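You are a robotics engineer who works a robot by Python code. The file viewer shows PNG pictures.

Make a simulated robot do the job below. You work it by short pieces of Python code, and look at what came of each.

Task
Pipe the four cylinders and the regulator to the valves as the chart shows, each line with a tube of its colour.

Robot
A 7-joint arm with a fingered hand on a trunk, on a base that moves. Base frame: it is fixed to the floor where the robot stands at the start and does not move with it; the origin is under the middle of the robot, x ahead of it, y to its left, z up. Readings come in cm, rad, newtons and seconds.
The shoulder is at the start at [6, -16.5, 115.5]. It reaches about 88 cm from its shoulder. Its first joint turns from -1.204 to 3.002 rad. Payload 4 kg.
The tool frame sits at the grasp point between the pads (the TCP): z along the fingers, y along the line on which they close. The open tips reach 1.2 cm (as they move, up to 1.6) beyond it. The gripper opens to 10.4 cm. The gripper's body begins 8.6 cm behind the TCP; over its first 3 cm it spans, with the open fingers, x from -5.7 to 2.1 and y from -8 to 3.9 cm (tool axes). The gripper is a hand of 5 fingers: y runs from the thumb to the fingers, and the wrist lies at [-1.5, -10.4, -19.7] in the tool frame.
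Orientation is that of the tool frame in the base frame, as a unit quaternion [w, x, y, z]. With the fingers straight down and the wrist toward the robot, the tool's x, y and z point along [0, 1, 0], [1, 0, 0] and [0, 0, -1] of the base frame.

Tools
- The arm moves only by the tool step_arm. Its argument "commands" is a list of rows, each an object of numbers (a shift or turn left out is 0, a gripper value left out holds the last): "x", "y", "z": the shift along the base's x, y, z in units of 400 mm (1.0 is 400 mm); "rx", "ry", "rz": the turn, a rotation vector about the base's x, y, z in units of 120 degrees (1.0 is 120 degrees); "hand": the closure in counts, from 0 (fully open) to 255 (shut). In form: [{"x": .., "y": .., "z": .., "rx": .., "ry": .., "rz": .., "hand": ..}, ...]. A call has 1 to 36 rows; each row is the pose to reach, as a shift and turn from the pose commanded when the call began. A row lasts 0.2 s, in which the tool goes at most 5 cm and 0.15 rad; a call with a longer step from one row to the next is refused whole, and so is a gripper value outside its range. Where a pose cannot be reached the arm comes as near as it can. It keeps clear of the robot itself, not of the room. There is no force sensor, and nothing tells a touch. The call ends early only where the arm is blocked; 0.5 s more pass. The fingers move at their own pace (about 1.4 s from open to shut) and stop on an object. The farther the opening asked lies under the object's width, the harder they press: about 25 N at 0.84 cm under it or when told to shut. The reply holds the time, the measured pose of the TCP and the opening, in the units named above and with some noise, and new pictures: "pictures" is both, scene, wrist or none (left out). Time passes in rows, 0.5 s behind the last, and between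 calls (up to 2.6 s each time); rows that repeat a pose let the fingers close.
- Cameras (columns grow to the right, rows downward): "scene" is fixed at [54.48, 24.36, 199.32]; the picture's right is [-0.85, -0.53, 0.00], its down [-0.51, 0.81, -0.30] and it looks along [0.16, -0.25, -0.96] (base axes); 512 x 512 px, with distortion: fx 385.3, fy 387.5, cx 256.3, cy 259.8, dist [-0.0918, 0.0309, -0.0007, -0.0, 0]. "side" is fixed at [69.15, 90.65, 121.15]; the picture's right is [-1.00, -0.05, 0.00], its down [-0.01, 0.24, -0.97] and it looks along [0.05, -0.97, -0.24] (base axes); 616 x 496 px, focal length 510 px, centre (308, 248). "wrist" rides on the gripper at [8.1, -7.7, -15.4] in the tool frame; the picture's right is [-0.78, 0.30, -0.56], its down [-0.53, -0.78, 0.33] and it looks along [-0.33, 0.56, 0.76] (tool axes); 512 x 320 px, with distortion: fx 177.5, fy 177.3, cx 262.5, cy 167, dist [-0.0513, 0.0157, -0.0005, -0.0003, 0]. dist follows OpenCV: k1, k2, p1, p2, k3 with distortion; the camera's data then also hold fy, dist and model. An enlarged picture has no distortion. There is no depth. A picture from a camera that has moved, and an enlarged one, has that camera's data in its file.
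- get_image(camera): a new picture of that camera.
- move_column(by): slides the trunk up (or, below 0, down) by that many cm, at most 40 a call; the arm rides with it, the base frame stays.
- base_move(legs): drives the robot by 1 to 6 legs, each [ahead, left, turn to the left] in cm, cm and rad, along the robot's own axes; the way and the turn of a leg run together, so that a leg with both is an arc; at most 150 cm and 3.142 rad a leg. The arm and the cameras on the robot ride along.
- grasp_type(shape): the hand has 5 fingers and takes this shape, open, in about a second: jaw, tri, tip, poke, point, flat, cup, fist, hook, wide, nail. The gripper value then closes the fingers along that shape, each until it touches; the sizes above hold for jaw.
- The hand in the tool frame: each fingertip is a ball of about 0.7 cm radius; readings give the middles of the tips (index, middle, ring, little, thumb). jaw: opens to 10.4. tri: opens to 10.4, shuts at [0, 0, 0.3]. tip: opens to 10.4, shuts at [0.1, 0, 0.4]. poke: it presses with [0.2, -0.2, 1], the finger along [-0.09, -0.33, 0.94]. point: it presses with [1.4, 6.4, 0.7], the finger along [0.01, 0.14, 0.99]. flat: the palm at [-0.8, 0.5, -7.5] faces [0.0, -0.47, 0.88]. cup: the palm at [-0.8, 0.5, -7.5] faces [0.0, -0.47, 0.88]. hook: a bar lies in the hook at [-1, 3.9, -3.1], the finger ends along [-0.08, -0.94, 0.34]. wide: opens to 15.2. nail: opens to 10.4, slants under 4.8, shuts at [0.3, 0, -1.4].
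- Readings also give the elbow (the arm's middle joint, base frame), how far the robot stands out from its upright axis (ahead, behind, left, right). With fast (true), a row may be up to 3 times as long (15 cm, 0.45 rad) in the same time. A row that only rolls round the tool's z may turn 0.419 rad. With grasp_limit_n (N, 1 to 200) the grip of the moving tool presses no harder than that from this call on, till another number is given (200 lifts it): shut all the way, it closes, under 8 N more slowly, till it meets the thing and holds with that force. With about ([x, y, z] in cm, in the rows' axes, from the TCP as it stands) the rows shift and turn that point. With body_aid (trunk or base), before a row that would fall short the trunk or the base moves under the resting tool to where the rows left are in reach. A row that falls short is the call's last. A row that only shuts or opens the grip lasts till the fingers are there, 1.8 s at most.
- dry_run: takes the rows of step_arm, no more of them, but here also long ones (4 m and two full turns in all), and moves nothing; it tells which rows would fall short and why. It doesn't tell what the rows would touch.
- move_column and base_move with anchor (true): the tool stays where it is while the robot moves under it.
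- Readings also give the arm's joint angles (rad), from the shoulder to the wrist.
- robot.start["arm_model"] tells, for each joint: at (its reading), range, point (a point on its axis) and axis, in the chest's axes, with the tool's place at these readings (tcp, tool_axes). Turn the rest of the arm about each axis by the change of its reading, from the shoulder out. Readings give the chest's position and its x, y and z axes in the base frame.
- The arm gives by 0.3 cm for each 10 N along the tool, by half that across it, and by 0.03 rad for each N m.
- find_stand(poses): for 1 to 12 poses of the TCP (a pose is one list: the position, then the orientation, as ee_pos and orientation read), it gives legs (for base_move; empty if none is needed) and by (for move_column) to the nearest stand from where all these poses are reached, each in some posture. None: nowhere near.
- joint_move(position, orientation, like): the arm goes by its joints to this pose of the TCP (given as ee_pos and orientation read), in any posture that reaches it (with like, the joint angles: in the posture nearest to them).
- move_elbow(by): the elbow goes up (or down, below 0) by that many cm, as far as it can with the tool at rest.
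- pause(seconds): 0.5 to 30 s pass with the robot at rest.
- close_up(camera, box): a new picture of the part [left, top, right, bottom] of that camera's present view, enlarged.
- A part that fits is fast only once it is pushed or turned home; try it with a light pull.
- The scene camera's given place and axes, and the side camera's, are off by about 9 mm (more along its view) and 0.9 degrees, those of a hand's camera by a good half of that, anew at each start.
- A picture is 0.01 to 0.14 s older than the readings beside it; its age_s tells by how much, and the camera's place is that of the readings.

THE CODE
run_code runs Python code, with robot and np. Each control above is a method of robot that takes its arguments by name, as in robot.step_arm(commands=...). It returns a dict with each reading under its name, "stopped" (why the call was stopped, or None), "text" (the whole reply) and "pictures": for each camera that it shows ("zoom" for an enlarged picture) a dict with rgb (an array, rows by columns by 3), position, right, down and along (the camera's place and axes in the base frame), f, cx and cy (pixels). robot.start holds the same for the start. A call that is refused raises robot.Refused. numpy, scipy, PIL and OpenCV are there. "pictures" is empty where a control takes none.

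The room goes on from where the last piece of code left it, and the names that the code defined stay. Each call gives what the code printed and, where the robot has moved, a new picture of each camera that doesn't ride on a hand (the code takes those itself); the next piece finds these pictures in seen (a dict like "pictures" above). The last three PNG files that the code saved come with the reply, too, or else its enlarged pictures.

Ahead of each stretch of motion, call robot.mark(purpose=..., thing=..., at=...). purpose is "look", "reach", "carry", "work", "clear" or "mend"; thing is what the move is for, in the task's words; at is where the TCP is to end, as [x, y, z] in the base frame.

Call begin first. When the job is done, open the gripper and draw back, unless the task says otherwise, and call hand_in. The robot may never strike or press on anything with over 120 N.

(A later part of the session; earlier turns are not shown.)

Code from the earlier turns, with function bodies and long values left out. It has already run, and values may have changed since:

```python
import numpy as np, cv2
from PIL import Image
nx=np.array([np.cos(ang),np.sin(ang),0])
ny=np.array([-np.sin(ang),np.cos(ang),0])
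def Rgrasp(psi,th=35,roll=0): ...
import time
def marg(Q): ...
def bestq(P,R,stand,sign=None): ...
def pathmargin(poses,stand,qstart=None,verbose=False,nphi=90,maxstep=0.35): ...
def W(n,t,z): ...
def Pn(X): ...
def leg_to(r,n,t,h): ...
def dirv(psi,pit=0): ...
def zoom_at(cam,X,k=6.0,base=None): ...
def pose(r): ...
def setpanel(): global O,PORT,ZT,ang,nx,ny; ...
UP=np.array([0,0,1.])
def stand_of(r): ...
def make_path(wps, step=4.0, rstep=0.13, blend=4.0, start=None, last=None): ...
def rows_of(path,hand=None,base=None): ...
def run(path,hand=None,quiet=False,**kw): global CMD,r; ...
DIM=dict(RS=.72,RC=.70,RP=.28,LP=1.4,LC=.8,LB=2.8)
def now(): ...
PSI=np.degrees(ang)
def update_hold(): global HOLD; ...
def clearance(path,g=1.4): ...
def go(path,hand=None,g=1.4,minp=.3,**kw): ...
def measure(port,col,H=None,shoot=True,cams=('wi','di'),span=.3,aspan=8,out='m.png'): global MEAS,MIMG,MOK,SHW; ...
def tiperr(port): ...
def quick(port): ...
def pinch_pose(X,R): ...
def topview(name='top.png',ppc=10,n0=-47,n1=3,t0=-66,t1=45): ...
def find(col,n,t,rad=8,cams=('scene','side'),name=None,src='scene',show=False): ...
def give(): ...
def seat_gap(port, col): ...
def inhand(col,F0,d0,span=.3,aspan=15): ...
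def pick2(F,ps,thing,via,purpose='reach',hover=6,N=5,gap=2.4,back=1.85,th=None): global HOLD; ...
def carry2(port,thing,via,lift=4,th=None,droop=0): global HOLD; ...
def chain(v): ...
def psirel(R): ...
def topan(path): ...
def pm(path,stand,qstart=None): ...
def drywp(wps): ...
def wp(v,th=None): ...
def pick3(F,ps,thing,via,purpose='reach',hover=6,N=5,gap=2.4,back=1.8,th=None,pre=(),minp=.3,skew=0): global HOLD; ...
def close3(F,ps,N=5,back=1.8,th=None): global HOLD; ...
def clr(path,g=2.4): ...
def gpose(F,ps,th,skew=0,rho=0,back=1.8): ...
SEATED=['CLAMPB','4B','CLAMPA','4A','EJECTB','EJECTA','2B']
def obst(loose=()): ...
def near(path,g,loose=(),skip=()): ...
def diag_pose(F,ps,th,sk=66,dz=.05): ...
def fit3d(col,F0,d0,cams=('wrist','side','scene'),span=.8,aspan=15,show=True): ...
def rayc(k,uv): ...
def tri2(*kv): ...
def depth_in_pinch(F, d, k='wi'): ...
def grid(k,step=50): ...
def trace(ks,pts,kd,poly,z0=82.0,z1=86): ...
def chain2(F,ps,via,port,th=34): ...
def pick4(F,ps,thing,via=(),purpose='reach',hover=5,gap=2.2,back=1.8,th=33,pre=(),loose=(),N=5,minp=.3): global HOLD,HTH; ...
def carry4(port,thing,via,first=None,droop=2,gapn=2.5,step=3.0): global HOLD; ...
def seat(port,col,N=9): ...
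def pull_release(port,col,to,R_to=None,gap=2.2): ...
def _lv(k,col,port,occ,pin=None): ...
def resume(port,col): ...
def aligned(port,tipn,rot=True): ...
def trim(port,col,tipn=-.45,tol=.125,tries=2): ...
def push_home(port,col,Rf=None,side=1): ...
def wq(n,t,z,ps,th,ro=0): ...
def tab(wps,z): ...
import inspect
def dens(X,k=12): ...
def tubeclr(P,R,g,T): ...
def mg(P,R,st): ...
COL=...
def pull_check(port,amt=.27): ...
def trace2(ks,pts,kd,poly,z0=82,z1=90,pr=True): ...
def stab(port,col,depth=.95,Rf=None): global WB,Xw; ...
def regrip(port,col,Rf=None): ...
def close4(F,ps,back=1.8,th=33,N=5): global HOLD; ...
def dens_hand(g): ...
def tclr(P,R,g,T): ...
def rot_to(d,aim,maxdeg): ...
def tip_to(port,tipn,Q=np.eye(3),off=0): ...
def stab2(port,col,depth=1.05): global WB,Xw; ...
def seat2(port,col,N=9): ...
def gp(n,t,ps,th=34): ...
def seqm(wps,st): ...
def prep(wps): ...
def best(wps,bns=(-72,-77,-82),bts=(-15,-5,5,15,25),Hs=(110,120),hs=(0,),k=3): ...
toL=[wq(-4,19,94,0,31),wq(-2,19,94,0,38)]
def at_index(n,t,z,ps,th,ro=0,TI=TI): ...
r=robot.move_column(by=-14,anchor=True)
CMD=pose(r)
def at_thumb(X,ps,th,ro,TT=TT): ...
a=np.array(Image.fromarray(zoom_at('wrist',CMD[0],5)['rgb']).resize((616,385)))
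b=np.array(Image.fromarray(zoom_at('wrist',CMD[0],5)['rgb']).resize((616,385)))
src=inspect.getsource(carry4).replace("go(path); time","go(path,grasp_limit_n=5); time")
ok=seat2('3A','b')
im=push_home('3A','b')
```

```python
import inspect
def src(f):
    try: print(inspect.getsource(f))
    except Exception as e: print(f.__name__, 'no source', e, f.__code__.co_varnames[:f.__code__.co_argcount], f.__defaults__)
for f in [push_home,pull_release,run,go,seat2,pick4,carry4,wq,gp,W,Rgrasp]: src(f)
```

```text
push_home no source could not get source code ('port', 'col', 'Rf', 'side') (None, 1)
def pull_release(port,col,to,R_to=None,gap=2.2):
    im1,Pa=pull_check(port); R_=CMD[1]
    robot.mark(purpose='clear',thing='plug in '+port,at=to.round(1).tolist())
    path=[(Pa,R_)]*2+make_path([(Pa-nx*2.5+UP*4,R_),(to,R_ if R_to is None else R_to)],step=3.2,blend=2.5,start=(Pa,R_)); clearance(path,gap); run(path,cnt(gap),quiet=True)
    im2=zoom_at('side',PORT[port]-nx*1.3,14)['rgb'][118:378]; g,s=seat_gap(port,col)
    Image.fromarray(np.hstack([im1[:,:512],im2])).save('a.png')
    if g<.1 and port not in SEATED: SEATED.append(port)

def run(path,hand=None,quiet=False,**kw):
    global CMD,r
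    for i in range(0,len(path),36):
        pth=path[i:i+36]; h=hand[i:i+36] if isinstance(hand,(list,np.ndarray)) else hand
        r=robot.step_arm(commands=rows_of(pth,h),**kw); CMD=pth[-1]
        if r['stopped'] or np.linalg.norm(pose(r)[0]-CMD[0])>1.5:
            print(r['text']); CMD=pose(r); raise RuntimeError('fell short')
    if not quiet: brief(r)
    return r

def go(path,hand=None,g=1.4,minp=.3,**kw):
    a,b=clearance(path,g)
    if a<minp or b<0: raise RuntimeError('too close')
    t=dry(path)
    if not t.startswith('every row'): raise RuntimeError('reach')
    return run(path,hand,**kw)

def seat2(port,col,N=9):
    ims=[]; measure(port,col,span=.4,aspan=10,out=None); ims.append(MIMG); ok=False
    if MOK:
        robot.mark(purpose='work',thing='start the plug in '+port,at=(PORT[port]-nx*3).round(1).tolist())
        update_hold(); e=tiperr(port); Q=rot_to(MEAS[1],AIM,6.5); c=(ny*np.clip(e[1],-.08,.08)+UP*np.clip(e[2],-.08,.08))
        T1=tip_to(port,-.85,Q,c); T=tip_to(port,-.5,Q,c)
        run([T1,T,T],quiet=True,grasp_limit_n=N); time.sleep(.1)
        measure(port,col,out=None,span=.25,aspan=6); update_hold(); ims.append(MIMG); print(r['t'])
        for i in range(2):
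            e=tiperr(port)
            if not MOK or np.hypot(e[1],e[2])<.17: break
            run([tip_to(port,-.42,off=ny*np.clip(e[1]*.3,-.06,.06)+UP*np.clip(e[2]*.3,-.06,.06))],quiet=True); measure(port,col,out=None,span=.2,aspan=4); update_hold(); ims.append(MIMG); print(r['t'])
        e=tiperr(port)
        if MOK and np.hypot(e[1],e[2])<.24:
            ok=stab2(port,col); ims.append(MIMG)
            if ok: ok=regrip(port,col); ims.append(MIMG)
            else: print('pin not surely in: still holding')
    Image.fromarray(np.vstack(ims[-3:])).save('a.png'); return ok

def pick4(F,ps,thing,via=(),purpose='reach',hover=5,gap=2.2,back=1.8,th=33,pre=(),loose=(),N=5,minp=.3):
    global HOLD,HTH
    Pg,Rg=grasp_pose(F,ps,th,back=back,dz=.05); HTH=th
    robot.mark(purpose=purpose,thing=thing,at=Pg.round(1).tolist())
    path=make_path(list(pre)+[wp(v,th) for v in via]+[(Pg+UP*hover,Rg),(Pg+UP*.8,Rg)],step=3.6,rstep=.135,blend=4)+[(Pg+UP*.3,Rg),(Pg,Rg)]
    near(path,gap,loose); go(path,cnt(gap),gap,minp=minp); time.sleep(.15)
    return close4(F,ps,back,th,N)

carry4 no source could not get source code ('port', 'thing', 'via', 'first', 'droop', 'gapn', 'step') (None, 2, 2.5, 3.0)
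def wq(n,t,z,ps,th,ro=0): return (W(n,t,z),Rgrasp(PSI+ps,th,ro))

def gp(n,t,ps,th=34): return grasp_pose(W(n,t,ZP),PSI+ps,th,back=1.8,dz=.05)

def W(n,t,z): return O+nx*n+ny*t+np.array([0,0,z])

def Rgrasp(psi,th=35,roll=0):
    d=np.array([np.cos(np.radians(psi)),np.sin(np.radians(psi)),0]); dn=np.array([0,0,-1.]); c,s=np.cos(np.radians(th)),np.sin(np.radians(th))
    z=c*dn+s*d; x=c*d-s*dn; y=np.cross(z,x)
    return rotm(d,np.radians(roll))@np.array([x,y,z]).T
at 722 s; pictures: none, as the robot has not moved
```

```python
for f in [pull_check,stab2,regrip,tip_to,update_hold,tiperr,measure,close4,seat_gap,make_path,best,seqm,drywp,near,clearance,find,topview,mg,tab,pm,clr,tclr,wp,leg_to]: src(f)
print(PORT['3A'], CMD[0], pose(r)[0], r['text'])
```

```text
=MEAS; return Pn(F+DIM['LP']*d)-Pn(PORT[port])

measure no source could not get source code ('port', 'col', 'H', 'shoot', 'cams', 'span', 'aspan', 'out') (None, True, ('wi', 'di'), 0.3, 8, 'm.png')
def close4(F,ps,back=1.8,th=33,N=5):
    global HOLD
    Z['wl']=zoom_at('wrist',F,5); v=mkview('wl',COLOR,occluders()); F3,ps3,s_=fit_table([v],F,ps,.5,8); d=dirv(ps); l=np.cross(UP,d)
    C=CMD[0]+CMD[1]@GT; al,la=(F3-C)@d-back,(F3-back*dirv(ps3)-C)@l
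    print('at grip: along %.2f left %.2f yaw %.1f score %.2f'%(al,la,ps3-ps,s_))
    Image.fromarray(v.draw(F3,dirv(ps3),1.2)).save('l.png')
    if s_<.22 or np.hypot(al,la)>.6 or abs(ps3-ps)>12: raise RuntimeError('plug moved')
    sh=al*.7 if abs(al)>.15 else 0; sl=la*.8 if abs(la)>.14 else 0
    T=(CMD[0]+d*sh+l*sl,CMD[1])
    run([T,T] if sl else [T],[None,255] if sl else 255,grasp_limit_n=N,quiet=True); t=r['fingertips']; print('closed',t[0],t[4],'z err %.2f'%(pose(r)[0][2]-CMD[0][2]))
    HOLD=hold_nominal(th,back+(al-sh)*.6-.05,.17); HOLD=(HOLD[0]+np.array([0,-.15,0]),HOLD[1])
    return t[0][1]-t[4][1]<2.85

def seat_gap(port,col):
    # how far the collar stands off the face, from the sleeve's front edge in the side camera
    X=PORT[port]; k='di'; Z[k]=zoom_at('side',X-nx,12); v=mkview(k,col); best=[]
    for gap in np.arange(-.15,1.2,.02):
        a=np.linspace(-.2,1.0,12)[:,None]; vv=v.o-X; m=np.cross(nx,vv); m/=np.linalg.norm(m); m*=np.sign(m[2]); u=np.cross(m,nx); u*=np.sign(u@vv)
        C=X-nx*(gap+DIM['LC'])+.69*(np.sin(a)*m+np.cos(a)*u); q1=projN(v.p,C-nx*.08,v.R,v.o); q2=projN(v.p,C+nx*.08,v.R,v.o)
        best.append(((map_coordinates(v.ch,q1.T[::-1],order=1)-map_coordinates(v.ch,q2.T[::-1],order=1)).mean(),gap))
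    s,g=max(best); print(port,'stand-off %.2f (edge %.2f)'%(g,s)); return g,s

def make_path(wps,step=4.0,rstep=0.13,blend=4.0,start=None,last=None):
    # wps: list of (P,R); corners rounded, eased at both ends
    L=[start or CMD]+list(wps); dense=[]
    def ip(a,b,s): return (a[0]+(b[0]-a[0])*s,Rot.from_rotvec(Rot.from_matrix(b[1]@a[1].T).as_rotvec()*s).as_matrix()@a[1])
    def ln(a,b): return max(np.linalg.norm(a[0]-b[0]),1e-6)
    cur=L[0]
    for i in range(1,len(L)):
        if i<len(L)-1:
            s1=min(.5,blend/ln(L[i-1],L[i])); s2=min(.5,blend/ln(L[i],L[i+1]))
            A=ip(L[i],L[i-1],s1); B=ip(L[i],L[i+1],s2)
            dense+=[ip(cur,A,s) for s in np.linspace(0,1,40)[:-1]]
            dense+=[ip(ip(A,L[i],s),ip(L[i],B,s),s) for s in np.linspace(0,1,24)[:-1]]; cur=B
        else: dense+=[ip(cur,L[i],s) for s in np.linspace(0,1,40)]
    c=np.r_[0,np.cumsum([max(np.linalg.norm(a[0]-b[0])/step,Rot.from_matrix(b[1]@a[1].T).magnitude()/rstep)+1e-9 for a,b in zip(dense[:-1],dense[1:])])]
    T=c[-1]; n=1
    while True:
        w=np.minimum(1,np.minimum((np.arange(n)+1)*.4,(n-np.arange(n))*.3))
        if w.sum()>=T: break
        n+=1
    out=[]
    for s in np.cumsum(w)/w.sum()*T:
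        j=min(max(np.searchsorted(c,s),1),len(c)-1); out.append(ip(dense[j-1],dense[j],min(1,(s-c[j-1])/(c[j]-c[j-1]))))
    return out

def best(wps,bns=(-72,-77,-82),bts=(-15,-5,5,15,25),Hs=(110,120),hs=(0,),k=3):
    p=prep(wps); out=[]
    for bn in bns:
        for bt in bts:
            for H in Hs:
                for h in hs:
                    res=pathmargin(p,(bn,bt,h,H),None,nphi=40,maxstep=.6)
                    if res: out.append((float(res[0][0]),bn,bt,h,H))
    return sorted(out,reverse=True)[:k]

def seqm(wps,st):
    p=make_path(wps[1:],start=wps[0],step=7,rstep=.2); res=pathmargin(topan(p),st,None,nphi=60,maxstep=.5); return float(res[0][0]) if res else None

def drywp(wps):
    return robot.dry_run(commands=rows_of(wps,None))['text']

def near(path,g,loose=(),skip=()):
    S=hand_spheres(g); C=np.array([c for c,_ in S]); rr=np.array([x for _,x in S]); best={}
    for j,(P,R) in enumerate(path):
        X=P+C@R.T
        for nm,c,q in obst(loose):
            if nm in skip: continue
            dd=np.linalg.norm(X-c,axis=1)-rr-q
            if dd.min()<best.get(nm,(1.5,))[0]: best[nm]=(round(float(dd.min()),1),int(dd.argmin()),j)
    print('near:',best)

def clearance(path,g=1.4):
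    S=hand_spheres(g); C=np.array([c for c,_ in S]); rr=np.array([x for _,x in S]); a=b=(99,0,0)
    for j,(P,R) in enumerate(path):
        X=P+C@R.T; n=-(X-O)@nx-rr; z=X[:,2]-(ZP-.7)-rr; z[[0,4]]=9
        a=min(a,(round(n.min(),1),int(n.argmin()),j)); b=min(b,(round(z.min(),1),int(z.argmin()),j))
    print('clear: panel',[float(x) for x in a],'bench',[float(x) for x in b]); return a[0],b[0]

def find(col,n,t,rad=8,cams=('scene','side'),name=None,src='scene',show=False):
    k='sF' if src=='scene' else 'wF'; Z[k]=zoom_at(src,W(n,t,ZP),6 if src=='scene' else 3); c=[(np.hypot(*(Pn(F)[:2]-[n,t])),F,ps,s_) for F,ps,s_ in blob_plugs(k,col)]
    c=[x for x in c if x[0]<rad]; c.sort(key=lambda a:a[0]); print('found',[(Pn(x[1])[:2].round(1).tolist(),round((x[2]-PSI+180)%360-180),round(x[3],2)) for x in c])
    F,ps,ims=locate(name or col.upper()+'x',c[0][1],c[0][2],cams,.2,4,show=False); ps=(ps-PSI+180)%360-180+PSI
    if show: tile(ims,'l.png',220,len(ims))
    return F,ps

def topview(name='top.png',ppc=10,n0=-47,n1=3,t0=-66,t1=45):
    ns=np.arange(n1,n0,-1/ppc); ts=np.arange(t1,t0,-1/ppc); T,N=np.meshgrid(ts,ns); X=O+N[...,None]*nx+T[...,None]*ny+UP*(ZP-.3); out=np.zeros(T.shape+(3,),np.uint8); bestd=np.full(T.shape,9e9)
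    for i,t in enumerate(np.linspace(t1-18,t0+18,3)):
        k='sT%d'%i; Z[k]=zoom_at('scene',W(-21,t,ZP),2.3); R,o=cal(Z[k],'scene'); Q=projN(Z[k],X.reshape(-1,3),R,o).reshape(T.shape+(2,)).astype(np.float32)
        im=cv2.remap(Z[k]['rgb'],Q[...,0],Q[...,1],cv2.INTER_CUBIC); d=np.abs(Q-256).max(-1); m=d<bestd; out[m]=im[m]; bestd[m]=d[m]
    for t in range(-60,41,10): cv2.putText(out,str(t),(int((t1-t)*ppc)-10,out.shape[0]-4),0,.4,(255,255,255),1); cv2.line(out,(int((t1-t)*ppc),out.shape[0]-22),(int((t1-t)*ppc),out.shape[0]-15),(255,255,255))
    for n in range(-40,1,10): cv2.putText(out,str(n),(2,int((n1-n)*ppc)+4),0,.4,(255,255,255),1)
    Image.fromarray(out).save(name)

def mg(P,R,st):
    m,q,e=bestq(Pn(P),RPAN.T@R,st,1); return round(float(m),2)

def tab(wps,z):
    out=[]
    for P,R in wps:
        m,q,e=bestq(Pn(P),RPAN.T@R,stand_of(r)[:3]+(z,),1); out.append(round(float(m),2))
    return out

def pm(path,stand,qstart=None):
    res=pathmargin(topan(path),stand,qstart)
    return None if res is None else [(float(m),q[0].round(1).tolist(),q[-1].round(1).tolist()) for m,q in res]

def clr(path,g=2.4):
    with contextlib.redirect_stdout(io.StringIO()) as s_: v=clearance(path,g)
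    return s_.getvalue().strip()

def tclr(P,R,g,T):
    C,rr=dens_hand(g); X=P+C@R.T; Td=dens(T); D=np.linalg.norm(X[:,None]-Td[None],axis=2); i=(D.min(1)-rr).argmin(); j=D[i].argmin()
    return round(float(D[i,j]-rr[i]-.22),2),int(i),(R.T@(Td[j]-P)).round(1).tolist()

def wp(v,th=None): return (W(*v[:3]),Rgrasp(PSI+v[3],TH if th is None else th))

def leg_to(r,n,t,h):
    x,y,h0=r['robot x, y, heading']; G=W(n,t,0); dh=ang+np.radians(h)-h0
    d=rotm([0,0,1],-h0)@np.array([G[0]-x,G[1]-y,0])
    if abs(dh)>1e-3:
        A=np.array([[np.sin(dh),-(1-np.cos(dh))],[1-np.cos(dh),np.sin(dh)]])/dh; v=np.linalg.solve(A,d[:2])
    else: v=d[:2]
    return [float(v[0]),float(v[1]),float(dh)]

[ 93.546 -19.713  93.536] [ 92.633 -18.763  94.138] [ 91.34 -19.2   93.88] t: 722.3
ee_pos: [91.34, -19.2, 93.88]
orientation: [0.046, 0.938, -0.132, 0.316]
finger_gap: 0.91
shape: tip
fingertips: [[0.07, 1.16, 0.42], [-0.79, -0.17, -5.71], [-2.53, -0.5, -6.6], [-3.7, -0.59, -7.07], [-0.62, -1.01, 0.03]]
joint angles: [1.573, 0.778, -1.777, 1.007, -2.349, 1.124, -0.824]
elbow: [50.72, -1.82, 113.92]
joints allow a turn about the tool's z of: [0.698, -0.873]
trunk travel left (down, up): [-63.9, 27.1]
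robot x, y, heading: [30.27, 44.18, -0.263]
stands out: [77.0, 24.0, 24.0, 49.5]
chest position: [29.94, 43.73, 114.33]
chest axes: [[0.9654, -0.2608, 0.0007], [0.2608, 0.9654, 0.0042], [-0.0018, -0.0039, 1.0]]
at 722 s; pictures: none, as the robot has not moved
```

```python
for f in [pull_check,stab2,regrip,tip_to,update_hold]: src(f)
import dis
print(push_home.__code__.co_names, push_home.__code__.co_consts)
print(nx,ny,Pn(CMD[0]),Pn(pose(r)[0]),Pn(PORT['3A']))
```

```text
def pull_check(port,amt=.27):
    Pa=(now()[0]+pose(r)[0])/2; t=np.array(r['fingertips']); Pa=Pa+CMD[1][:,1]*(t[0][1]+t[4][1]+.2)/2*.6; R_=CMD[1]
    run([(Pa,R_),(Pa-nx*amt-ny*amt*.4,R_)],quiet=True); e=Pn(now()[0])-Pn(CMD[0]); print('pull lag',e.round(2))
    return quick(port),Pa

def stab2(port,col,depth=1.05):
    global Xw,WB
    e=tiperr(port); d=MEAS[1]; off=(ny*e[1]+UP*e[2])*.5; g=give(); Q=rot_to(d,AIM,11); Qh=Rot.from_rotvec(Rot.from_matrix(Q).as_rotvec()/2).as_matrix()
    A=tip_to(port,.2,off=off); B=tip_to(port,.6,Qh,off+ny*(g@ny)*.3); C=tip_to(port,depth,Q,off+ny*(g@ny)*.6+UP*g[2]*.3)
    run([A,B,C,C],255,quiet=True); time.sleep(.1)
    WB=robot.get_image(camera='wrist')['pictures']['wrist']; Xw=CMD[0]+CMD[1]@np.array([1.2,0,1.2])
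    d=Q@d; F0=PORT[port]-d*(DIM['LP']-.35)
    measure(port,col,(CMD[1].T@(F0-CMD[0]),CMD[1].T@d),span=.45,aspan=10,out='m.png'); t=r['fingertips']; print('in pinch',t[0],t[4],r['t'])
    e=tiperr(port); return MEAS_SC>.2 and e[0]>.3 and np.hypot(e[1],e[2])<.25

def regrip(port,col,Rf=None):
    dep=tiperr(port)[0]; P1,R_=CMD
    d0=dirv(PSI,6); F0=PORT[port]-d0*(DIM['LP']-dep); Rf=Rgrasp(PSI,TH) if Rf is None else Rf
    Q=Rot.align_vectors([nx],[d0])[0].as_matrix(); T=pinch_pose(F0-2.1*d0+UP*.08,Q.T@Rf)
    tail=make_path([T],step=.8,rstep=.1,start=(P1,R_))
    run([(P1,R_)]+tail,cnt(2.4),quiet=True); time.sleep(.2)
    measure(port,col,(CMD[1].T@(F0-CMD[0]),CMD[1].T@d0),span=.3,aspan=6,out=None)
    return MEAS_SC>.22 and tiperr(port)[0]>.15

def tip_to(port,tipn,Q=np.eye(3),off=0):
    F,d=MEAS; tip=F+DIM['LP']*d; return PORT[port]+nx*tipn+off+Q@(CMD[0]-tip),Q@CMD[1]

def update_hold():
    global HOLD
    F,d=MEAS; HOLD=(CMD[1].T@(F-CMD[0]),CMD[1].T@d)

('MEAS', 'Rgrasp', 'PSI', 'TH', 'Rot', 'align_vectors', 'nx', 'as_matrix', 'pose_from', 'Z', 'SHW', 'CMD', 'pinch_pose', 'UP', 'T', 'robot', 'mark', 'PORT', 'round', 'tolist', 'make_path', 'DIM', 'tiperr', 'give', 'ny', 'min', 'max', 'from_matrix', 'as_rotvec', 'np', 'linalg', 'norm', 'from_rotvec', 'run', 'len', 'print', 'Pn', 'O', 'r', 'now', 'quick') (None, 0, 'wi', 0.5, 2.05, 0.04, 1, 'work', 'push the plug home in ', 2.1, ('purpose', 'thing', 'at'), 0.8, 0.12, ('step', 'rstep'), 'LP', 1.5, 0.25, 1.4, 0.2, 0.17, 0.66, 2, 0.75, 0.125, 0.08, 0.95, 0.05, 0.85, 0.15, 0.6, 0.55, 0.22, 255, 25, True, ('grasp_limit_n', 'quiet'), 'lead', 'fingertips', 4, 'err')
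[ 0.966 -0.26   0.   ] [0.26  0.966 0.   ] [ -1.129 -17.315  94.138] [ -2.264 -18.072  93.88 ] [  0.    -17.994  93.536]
at 722 s; pictures: none, as the robot has not moved
```

```python
print(DIM)
P0,R0=CMD
T=(P0+nx*.55+ny*.15+UP*.08,R0)
run([(P0+nx*.3+ny*.08+UP*.04,R0),T,T],255,grasp_limit_n=25,quiet=True)
print(r['fingertips'],Pn(pose(r)[0]),Pn(now()[0]))
im=quick('3A'); seat_gap('3A','b'); Image.fromarray(im).save('a.png')
```

```text
{'RS': 0.695, 'RC': 0.68, 'RP': 0.26, 'LP': 1.34, 'LC': 0.81, 'LB': 2.8}
t: 723.0
ee_pos: [91.84, -19.33, 93.93]
orientation: [0.046, 0.938, -0.135, 0.316]
finger_gap: 0.89
shape: tip
fingertips: [[0.07, 1.16, 0.42], [-0.79, -0.17, -5.71], [-2.53, -0.5, -6.6], [-3.7, -0.59, -7.07], [-0.96, -0.98, 0.1]]
joint angles: [1.571, 0.761, -1.773, 0.976, -2.344, 1.121, -0.833]
elbow: [51.06, -1.06, 114.19]
joints allow a turn about the tool's z of: [0.698, -0.873]
trunk travel left (down, up): [-63.9, 27.1]
robot x, y, heading: [30.29, 44.18, -0.263]
stands out: [77.4, 24.0, 24.0, 49.5]
chest position: [29.95, 43.81, 114.36]
chest axes: [[0.9655, -0.2604, 0.0014], [0.2604, 0.9655, 0.0044], [-0.0025, -0.0039, 1.0]]
Traceback (most recent call last):
  File "code310", line 4, in <module>
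    run([(P0+nx*.3+ny*.08+UP*.04,R0),T,T],255,grasp_limit_n=25,quiet=True)
    ~~~^^^^^^^^^^^^^^^^^^^^^^^^^^^^^^^^^^^^^^^^^^^^^^^^^^^^^^^^^^^^^^^^^^^
  File "code24", line 58, in run
    print(r['text']); CMD=pose(r); raise RuntimeError('fell short')
                                   ^^^^^^^^^^^^^^^^^^^^^^^^^^^^^^^^
RuntimeError: fell short
at 723 s; pictures: scene, side
```

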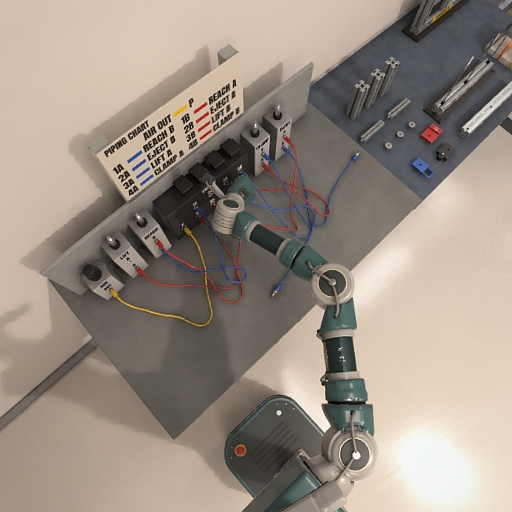

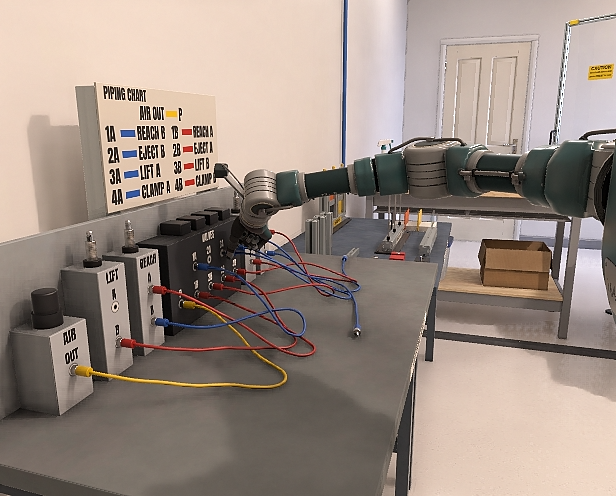

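```python
print(r['stopped']); CMD=T
print(Pn(now()[0]),Pn(CMD[0]))
im=quick('3A'); seat_gap('3A','b'); Image.fromarray(im).save('a.png')
```

```text
None
[ -1.623 -18.297  93.981] [ -0.579 -17.165  94.218]
3A stand-off 0.45 (edge 0.36)
at 723 s; pictures: a.png
```

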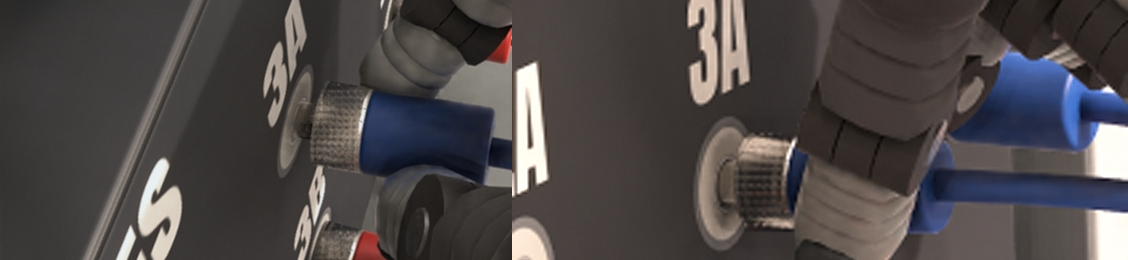

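```python
print(clr([now()],1.0)); 
d0=dirv(PSI,0); F0=PORT['3A']-d0*.45
measure('3A','b',(CMD[1].T@(F0-CMD[0]),CMD[1].T@d0),span=.25,aspan=6,out='m.png')
a=zoom_at('side',PORT['3A']-nx*3,5)['rgb']; b=zoom_at('scene',PORT['3A']-nx*3,6)['rgb']; c=robot.get_image(camera='wrist')['pictures']['wrist']['rgb']
Image.fromarray(np.hstack([a[:496,:512],b[:496]])).save('a.png'); Image.fromarray(c).resize((1024,640)).save('b.png')
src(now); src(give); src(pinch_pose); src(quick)
```

```text
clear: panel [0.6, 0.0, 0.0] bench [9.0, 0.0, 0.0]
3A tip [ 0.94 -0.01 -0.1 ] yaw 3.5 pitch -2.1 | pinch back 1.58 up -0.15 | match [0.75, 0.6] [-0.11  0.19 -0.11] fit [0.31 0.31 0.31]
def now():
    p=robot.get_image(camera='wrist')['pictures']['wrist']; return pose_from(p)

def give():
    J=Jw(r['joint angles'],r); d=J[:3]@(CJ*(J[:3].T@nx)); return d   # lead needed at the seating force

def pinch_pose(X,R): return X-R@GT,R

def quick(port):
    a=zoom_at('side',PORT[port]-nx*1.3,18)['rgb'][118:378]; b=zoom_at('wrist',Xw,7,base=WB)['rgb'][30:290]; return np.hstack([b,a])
at 723 s; pictures: m.png, a.png, b.png
```

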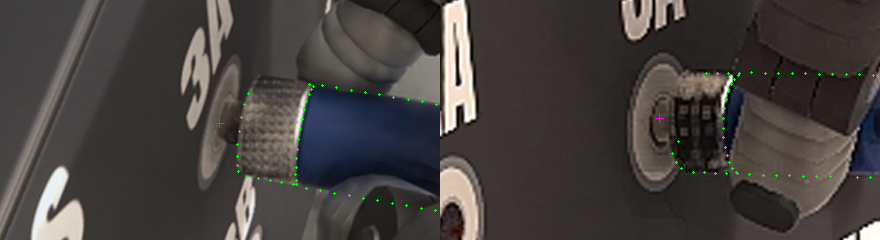

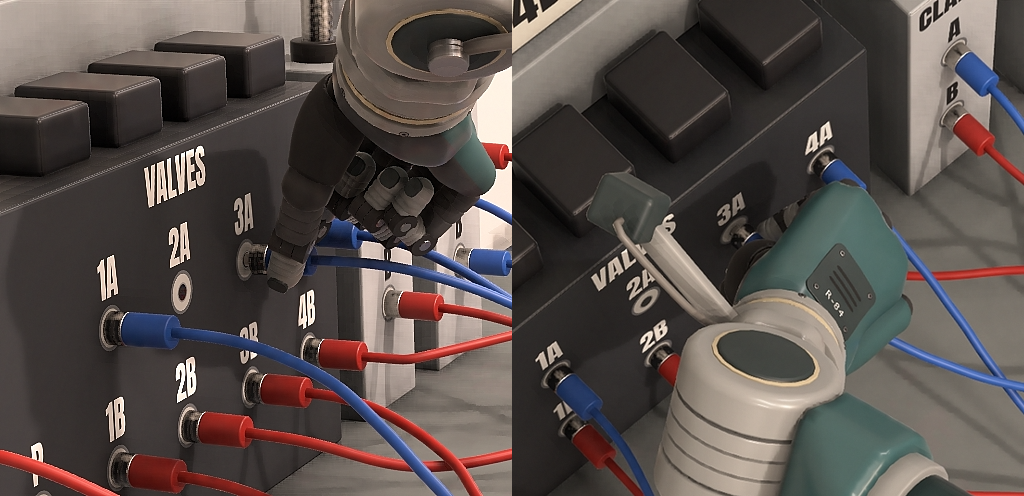

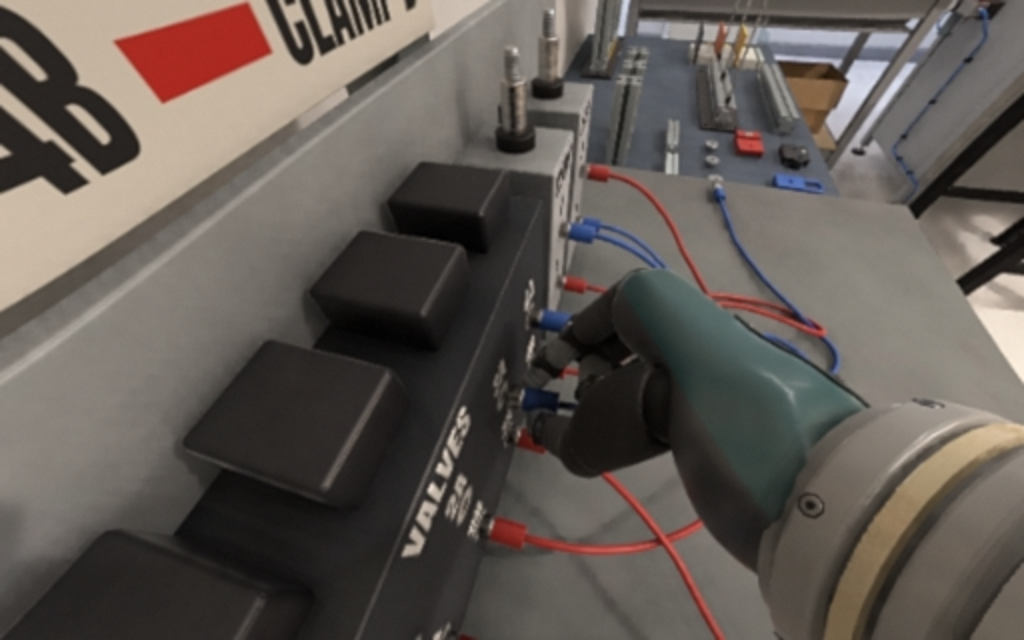

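```python
def runl(path,hand=None,tol=2.6,**kw):
    global CMD,r
    r=robot.step_arm(commands=rows_of(path,hand),**kw); CMD=path[-1]
    if r['stopped']: print(r['text']); CMD=pose(r); raise RuntimeError('stopped')
    print('lag',(Pn(CMD[0])-Pn(pose(r)[0])).round(2),r['fingertips'][0],r['fingertips'][4])
P0,R0=CMD
T=(P0+nx*.1+ny*.45-UP*.12,R0)
runl([(P0+ny*.25-UP*.06,R0),T],255,grasp_limit_n=25)
im=quick('3A'); g,_=seat_gap('3A','b'); Image.fromarray(im).save('a.png')
F0=PORT['3A']-d0*g
measure('3A','b',(CMD[1].T@(F0-CMD[0]),CMD[1].T@d0),span=.25,aspan=6,out='m.png')
```

```text
lag [0.96 1.14 0.08] [0.13, 1.24, 0.38] [-0.76, -0.88, 0.05]
3A stand-off -0.03 (edge 0.28)
3A tip [ 1.38  0.05 -0.03] yaw 0.9 pitch 0.2 | pinch back 1.57 up -0.07 | match [0.33, 0.6] [-0.11  0.19 -0.11] fit [0.186 0.186 0.186]
at 724 s; pictures: scene, side, a.png, m.png
```

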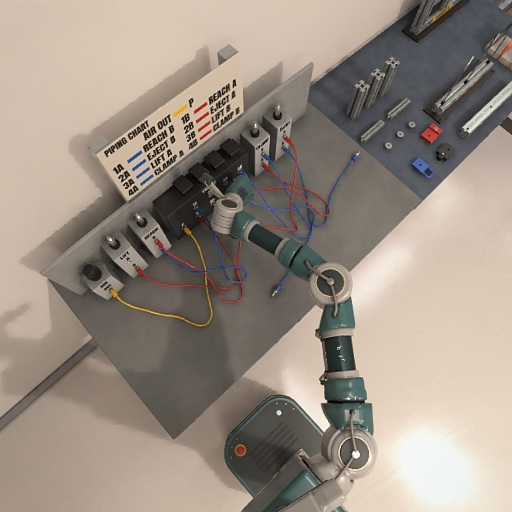

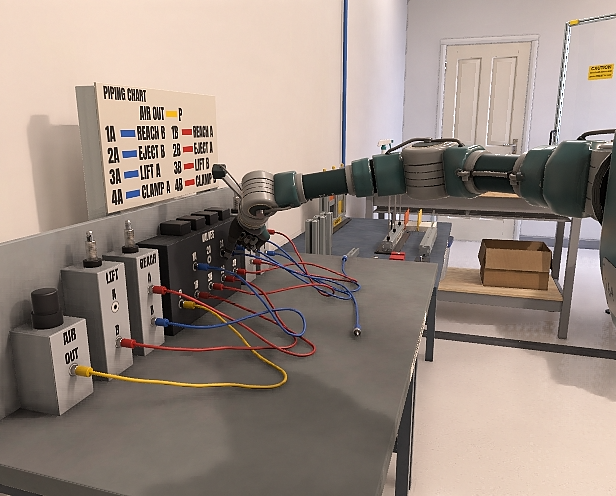

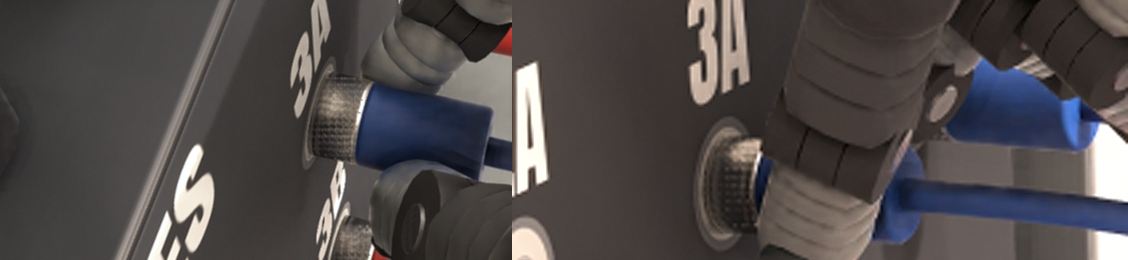

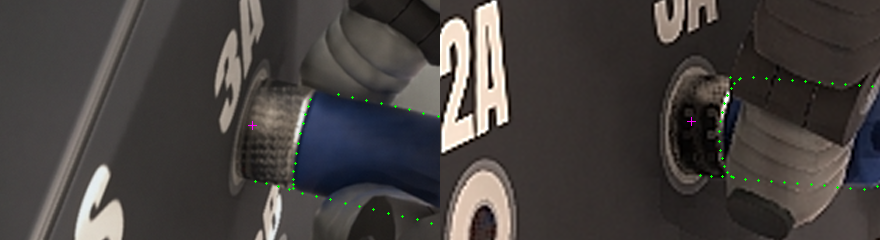

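```python
COLOR='b'; F,ps=find('b',-33,-7,8,name='B3b',show=True); print(Pn(F),ps-PSI); topview(); print(stand_of(r), Pn(PORT['LIFTA']))
```

```text
found [([-33.6, -7.3], 102, np.float64(0.47))]
B3b [-33.55  -7.34  82.64] psi 102.5 score 0.45
[-33.55   -7.338  82.642] 102.53209338608906
(np.float64(-77.79686513353413), np.float64(26.69201515544891), np.float64(-0.0016974388959604654), np.float64(114.43)) [-0.    18.958 93.536]
at 724 s; pictures: l.png, top.png
```

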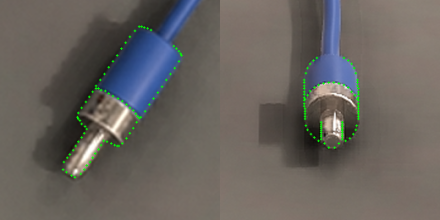

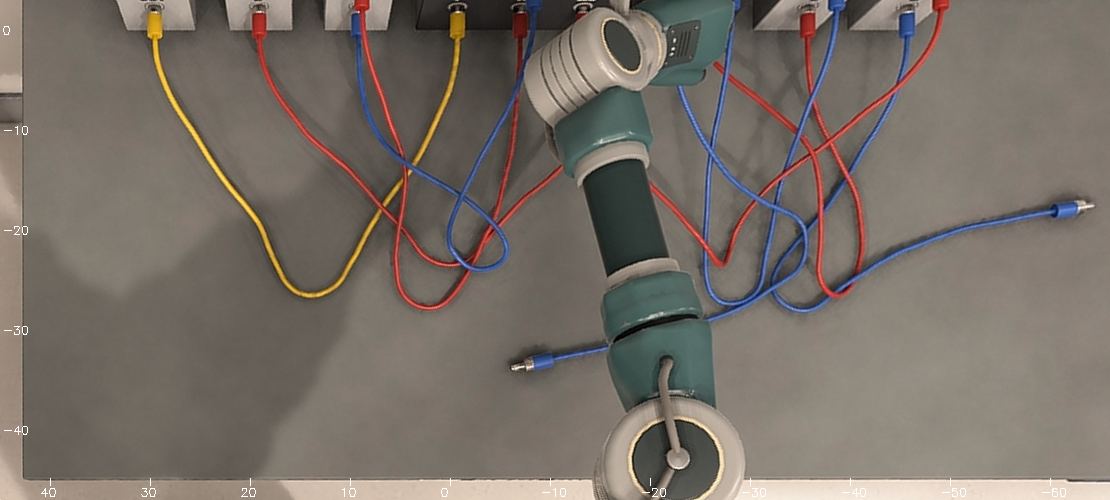

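```python
a=zoom_at('scene',W(-23,-32,85),6)['rgb']; b=zoom_at('side',W(-21,-32,85),7)['rgb']
Image.fromarray(np.hstack([a[:496],b[:496]])).save('a.png')
print(toL if 'toL' in globals() else None)
cur=(W(-5,-18,97),CMD[1])
for th in (30,34,38):
    wps=[gp(-33.55,-7.34,102.5,th),wq(-33,-5,92,95,th),wq(-22,8,97,45,th),wq(-8,18,96,5,th),wq(-3,19,93.6,0,th)]
    print(th,best(wps,bns=(-77.7,-82,-87),bts=(20,26.7,33,40),Hs=(104,109,114.4),k=5))
```

```text
[(array([99.3  , 17.049, 94.   ]), array([[ 0.828, -0.26 ,  0.497],
       [-0.223, -0.966, -0.134],
       [ 0.515,  0.   , -0.857]])), (array([101.232,  16.529,  94.   ]), array([[ 0.761, -0.26 ,  0.594],
       [-0.205, -0.966, -0.16 ],
       [ 0.616, -0.   , -0.788]]))]
30 [(0.08, -77.7, 20, 0, 109), (0.01, -77.7, 20, 0, 114.4), (-0.05, -77.7, 20, 0, 104), (-0.11, -82, 26.7, 0, 104), (-0.13, -77.7, 26.7, 0, 109)]
34 [(0.03, -77.7, 20, 0, 109), (-0.04, -77.7, 20, 0, 114.4), (-0.46, -77.7, 40, 0, 104), (-0.47, -77.7, 40, 0, 109), (-0.51, -82, 40, 0, 114.4)]
38 [(0.04, -82, 20, 0, 104), (-0.03, -77.7, 20, 0, 109), (-0.04, -82, 20, 0, 109), (-0.07, -77.7, 20, 0, 114.4), (-0.07, -82, 20, 0, 114.4)]
at 724 s; pictures: a.png
```

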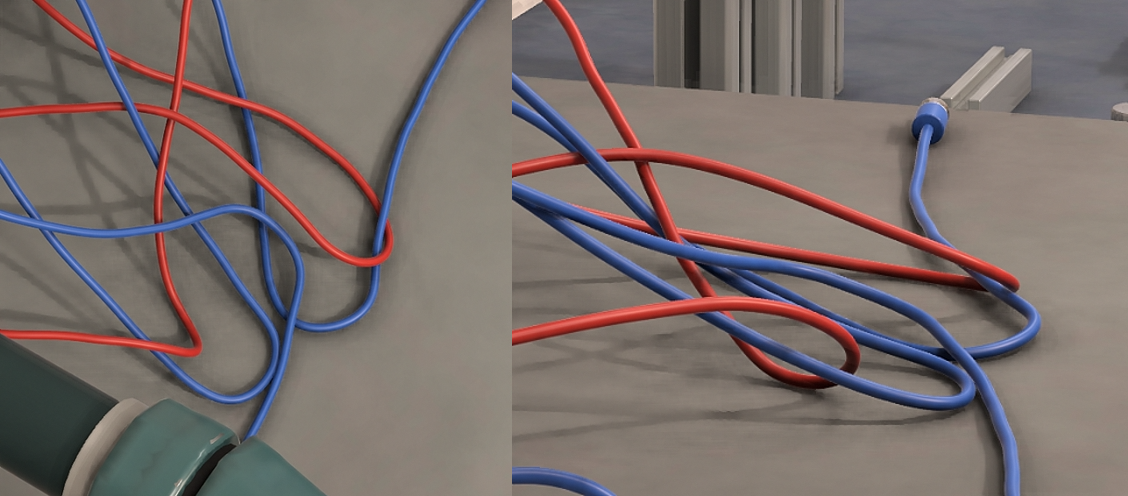

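```python
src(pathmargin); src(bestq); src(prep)
t0=time.time()
G=gp(-33.55,-7.34,102.5,34); Ins=wq(-3,19,93.6,0,38)
for H in (104,109,114.4,122):
    print('H',H)
    for bn in (-72,-77.7,-83,-89):
        print(bn,[ (bt,mg(*G,(bn,bt,0,H)),mg(*Ins,(bn,bt,0,H))) for bt in (-10,0,10,18,26.7,35)])
print(time.time()-t0)
```

```text
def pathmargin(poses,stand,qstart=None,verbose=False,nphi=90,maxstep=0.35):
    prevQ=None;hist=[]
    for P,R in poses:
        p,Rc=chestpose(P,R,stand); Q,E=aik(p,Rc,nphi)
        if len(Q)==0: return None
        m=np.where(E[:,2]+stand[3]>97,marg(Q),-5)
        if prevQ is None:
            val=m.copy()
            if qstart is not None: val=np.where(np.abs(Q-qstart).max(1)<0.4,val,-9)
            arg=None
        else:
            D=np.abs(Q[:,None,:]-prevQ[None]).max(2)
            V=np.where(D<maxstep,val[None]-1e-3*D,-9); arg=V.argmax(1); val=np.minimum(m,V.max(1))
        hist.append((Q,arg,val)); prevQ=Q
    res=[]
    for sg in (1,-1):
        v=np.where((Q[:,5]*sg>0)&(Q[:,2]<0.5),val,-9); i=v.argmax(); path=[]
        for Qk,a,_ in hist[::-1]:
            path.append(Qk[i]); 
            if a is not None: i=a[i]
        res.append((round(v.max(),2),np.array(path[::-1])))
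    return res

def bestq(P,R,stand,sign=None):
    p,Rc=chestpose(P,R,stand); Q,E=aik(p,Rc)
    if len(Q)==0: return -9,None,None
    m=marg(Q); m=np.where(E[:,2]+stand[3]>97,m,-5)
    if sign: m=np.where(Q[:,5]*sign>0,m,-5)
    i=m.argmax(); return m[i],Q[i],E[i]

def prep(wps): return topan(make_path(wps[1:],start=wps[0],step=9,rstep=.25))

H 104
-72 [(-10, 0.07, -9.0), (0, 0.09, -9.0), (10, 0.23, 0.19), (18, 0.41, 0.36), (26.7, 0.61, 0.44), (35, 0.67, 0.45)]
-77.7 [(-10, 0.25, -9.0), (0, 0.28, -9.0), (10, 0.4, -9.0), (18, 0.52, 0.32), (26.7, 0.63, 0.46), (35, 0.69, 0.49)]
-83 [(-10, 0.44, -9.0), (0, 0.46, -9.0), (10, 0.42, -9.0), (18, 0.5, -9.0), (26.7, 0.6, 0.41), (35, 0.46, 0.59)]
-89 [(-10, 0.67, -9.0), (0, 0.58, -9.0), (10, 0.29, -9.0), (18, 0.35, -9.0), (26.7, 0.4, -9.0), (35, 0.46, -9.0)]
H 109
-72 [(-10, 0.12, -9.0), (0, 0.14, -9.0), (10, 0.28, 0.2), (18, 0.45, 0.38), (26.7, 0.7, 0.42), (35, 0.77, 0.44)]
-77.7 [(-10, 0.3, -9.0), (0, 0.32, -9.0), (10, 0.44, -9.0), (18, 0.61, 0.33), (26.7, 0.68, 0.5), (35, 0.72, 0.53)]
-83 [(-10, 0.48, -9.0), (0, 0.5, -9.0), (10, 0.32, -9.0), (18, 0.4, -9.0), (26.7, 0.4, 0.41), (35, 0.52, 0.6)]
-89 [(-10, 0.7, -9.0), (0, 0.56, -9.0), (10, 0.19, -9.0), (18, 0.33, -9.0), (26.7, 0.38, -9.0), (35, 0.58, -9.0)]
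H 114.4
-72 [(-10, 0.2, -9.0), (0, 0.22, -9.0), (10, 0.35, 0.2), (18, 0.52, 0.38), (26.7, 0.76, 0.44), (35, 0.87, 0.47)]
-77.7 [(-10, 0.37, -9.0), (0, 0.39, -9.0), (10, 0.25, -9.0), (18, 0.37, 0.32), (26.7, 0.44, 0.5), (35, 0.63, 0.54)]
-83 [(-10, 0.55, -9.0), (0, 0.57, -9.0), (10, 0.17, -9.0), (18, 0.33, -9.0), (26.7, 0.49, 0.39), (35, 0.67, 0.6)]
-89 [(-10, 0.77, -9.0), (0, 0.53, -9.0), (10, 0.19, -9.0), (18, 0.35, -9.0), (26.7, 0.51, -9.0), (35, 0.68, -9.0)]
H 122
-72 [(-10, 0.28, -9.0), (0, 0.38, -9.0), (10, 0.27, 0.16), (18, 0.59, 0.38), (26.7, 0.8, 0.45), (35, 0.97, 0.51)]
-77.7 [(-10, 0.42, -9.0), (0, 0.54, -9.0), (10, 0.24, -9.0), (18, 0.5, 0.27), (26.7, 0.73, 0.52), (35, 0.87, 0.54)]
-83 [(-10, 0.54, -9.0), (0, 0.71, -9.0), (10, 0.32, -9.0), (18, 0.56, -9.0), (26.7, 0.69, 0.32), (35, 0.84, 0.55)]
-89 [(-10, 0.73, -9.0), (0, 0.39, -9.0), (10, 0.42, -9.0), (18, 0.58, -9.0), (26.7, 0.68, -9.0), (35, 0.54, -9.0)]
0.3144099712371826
at 724 s; pictures: none, as the robot has not moved
```

```python
t0=time.time()
def seqL(th,ps=102.5):
    G=gp(-33.55,-7.34,ps,th)
    return [G,(G[0]+UP*3,G[1]),wq(-31,-4,93,85,th),wq(-22,8,97,45,th),wq(-8,18,96,5,th),wq(-3,19,93.6,0,38),wq(-1.5,19,93.6,0,38)]
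res=best(seqL(33),bns=(-72,-75,-77.7,-80,-83),bts=(12,15,18,21,24),Hs=(106,110,114.4,120),k=12); print(res); print(time.time()-t0)
print(r['joint angles']); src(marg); print([ (j['range']) for j in robot.start['arm_model']['joints']] if 'joints' in robot.start['arm_model'] else robot.start['arm_model'])
```

```text
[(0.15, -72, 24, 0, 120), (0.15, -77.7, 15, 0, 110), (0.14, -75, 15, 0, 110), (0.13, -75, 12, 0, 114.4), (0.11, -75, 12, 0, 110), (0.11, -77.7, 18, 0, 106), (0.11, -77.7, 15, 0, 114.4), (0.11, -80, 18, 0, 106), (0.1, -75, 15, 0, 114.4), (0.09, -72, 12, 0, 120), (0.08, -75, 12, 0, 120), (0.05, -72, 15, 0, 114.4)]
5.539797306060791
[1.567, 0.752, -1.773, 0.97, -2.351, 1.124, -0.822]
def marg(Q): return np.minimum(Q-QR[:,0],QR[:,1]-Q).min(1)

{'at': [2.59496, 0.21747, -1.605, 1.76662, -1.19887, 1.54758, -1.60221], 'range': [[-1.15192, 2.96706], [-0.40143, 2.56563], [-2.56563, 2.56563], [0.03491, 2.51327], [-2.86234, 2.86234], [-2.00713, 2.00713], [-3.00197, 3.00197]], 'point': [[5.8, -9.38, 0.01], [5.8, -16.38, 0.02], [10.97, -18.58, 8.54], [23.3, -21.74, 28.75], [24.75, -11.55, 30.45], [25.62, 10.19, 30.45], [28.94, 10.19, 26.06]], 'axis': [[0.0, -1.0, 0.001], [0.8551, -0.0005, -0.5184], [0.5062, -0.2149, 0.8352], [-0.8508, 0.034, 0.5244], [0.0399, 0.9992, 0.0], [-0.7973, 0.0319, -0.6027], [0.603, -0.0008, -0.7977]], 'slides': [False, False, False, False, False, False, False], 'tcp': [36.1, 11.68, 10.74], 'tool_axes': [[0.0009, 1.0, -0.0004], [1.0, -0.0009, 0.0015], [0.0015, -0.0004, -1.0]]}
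at 724 s; pictures: none, as the robot has not moved
```

```python
np.set_printoptions(precision=2,suppress=True,linewidth=160)
w=seqL(33)
p=topan(make_path(w[1:],start=w[0],step=7,rstep=.2))
res=pathmargin(p,(-77.7,15,0,110),None,nphi=60,maxstep=.5); print(res[0][0]); print(res[0][1][::2])
# two stands: approach+pick+lift
G=w[0]
for bn in (-77.7,-82,-86):
    for H in (110,114.4,119):
        print(bn,H,[(bt,seqm([wq(-12,-16,99,10,36),wq(-28,-10,93,70,33),(G[0]+UP*4,G[1]),G,(G[0]+UP*3,G[1]),wq(-31,-5,93,85,33),wq(-25,-3,97,55,33)],(bn,bt,0,H))) for bt in (-5,0,5,10,15)])
```

```text
0.13
[[-0.1   1.22  0.07  2.01 -1.5   0.94 -2.87]
 [ 0.52  1.34 -0.46  2.25 -1.96  0.95 -1.96]
 [ 0.96  0.93 -0.82  2.27 -2.41  1.51 -1.37]
 [ 1.32  0.58 -1.2   2.   -2.54  1.83 -0.91]
 [ 1.66  0.22 -1.64  1.45 -2.28  1.79 -0.49]
 [ 1.71 -0.19 -2.    0.73 -2.    1.57 -0.42]]
-77.7 110 [(-5, 0.19), (0, 0.18), (5, 0.18), (10, 0.21), (15, 0.25)]
-77.7 114.4 [(-5, 0.22), (0, 0.2), (5, 0.19), (10, 0.22), (15, 0.22)]
-77.7 119 [(-5, 0.17), (0, 0.21), (5, 0.23), (10, 0.22), (15, 0.17)]
-82 110 [(-5, 0.34), (0, 0.33), (5, 0.33), (10, 0.3), (15, 0.17)]
-82 114.4 [(-5, 0.36), (0, 0.34), (5, 0.34), (10, 0.25), (15, 0.12)]
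-82 119 [(-5, 0.24), (0, 0.27), (5, 0.3), (10, 0.17), (15, 0.08)]
-86 110 [(-5, 0.49), (0, 0.48), (5, 0.47), (10, 0.26), (15, 0.1)]
-86 114.4 [(-5, 0.43), (0, 0.46), (5, 0.44), (10, 0.2), (15, 0.05)]
-86 119 [(-5, 0.3), (0, 0.33), (5, 0.35), (10, 0.12), (15, -0.0)]
at 724 s; pictures: none, as the robot has not moved
```

```python
print(seqm(seqL(33)+[wq(-.8,19.6,93.8,0,38)],(-76,15.5,0,114.4)),seqm(seqL(30),(-76,15.5,0,114.4)),seqm(seqL(33,97),(-76,15.5,0,114.4)))
to=wq(-19,-2,99,40,34)
print(drywp([wq(-5,-18,98,0,38),to]))
pull_release('3A','b',to=to[0],R_to=to[1]); print(SEATED, r['joint angles'])
```

```text
0.04 0.08 0.17
every row is in reach
fingertips at the last pose, as now bent (base frame): [[80.2, -0.4, 98.7], [75.7, -0.9, 103.3], [73.9, -1.4, 103.0], [72.7, -1.8, 102.7], [78.4, 1.2, 98.4]]
pull lag [ 0.22  0.01 -0.07]
clear: panel [0.3, 0.0, 0.0] bench [9.0, 0.0, 0.0]
3A stand-off 0.09 (edge 0.78)
['CLAMPB', '4B', 'CLAMPA', '4A', 'EJECTB', 'EJECTA', '2B', '3B', 'OUT', 'LIFTB', 'P', 'REACHB', '1B', 'REACHA', '1A', '3A'] [1.719, 1.286, -1.742, 2.019, -2.318, 1.1, -1.122]
at 728 s; pictures: scene, side, a.png
```

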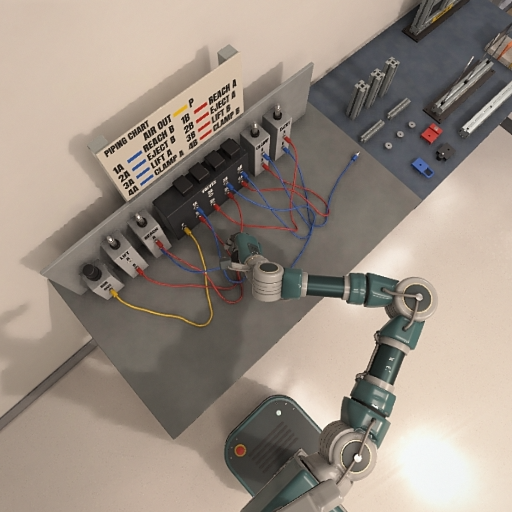

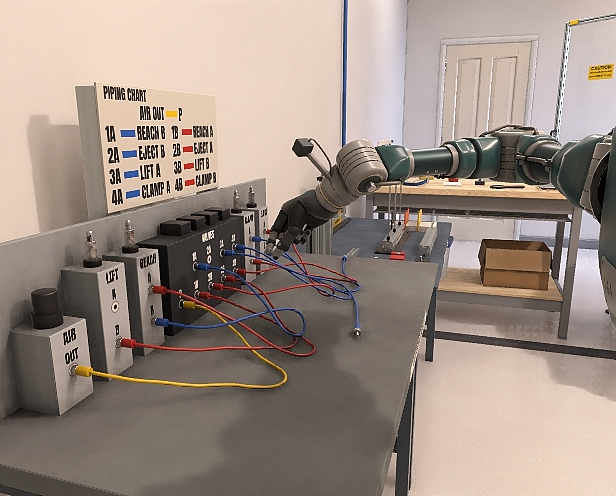

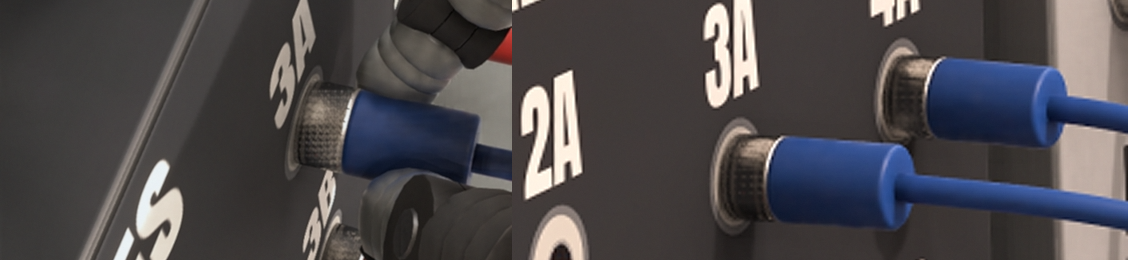

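```python
for p in ['3A','3A','4A','1A','3B','2B','4B','1B']: seat_gap(p,COL[p])
ims=[zoom_at('side',PORT[p]-nx*.6,30)['rgb'][100:400,130:480] for p in ['3A','4A','1A']]
ims2=[zoom_at('scene',PORT[p]-nx*.6,18)['rgb'][100:400,80:430] for p in ['3A','4A','1A']]
Image.fromarray(np.vstack([np.hstack(ims),np.hstack(ims2)])).save('a.png')
```

```text
3A stand-off 0.09 (edge 0.78)
3A stand-off 0.09 (edge 0.78)
4A stand-off 0.05 (edge 0.76)
1A stand-off 0.05 (edge 0.85)
3B stand-off 0.01 (edge 0.60)
2B stand-off 0.05 (edge 0.84)
4B stand-off 0.03 (edge 0.68)
1B stand-off 0.07 (edge 0.76)
at 728 s; pictures: a.png
```

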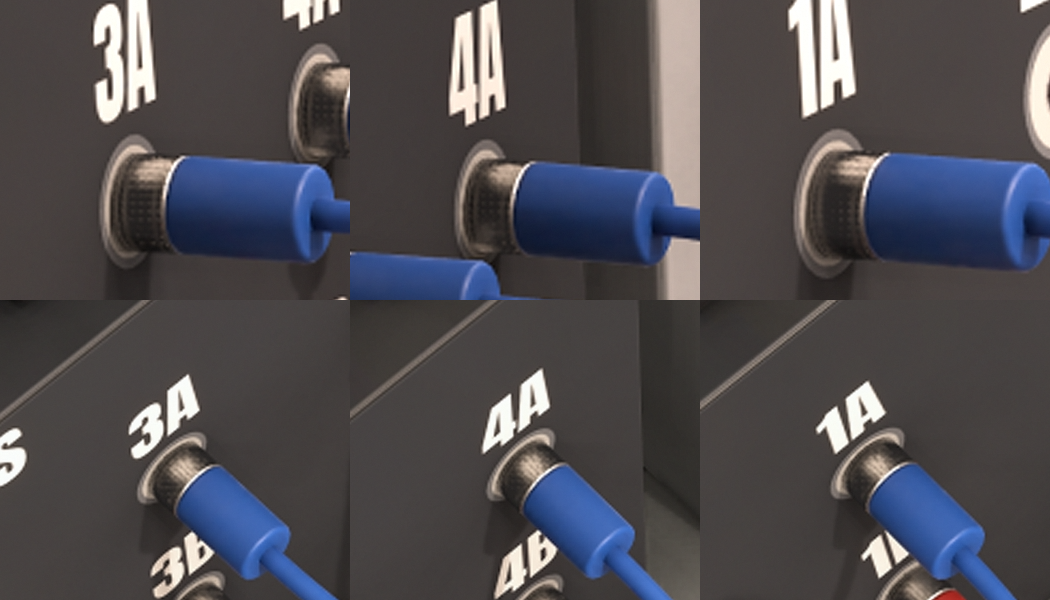

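```python
t0=time.time()
w=[wq(-22,-10,98,50,34)]+seqL(33)+[wq(-.8,19.6,93.8,0,38)]
res=best(w,bns=(-76,-79,-82,-85),bts=(10,14,18,22),Hs=(108,114.4),hs=(0,12,24),k=12); print(res); print(time.time()-t0)
```

```text
[(0.35, -85, 22, 24, 114.4), (0.27, -85, 18, 24, 114.4), (0.15, -79, 22, 24, 114.4), (0.14, -79, 10, 12, 114.4), (0.13, -76, 18, 0, 108), (0.13, -79, 18, 0, 108), (0.13, -82, 14, 24, 108), (0.12, -76, 22, 12, 114.4), (0.12, -82, 10, 24, 114.4), (0.11, -76, 14, 0, 114.4), (0.11, -79, 18, 24, 114.4), (0.1, -85, 14, 24, 114.4)]
8.404767513275146
at 728 s; pictures: none, as the robot has not moved
```

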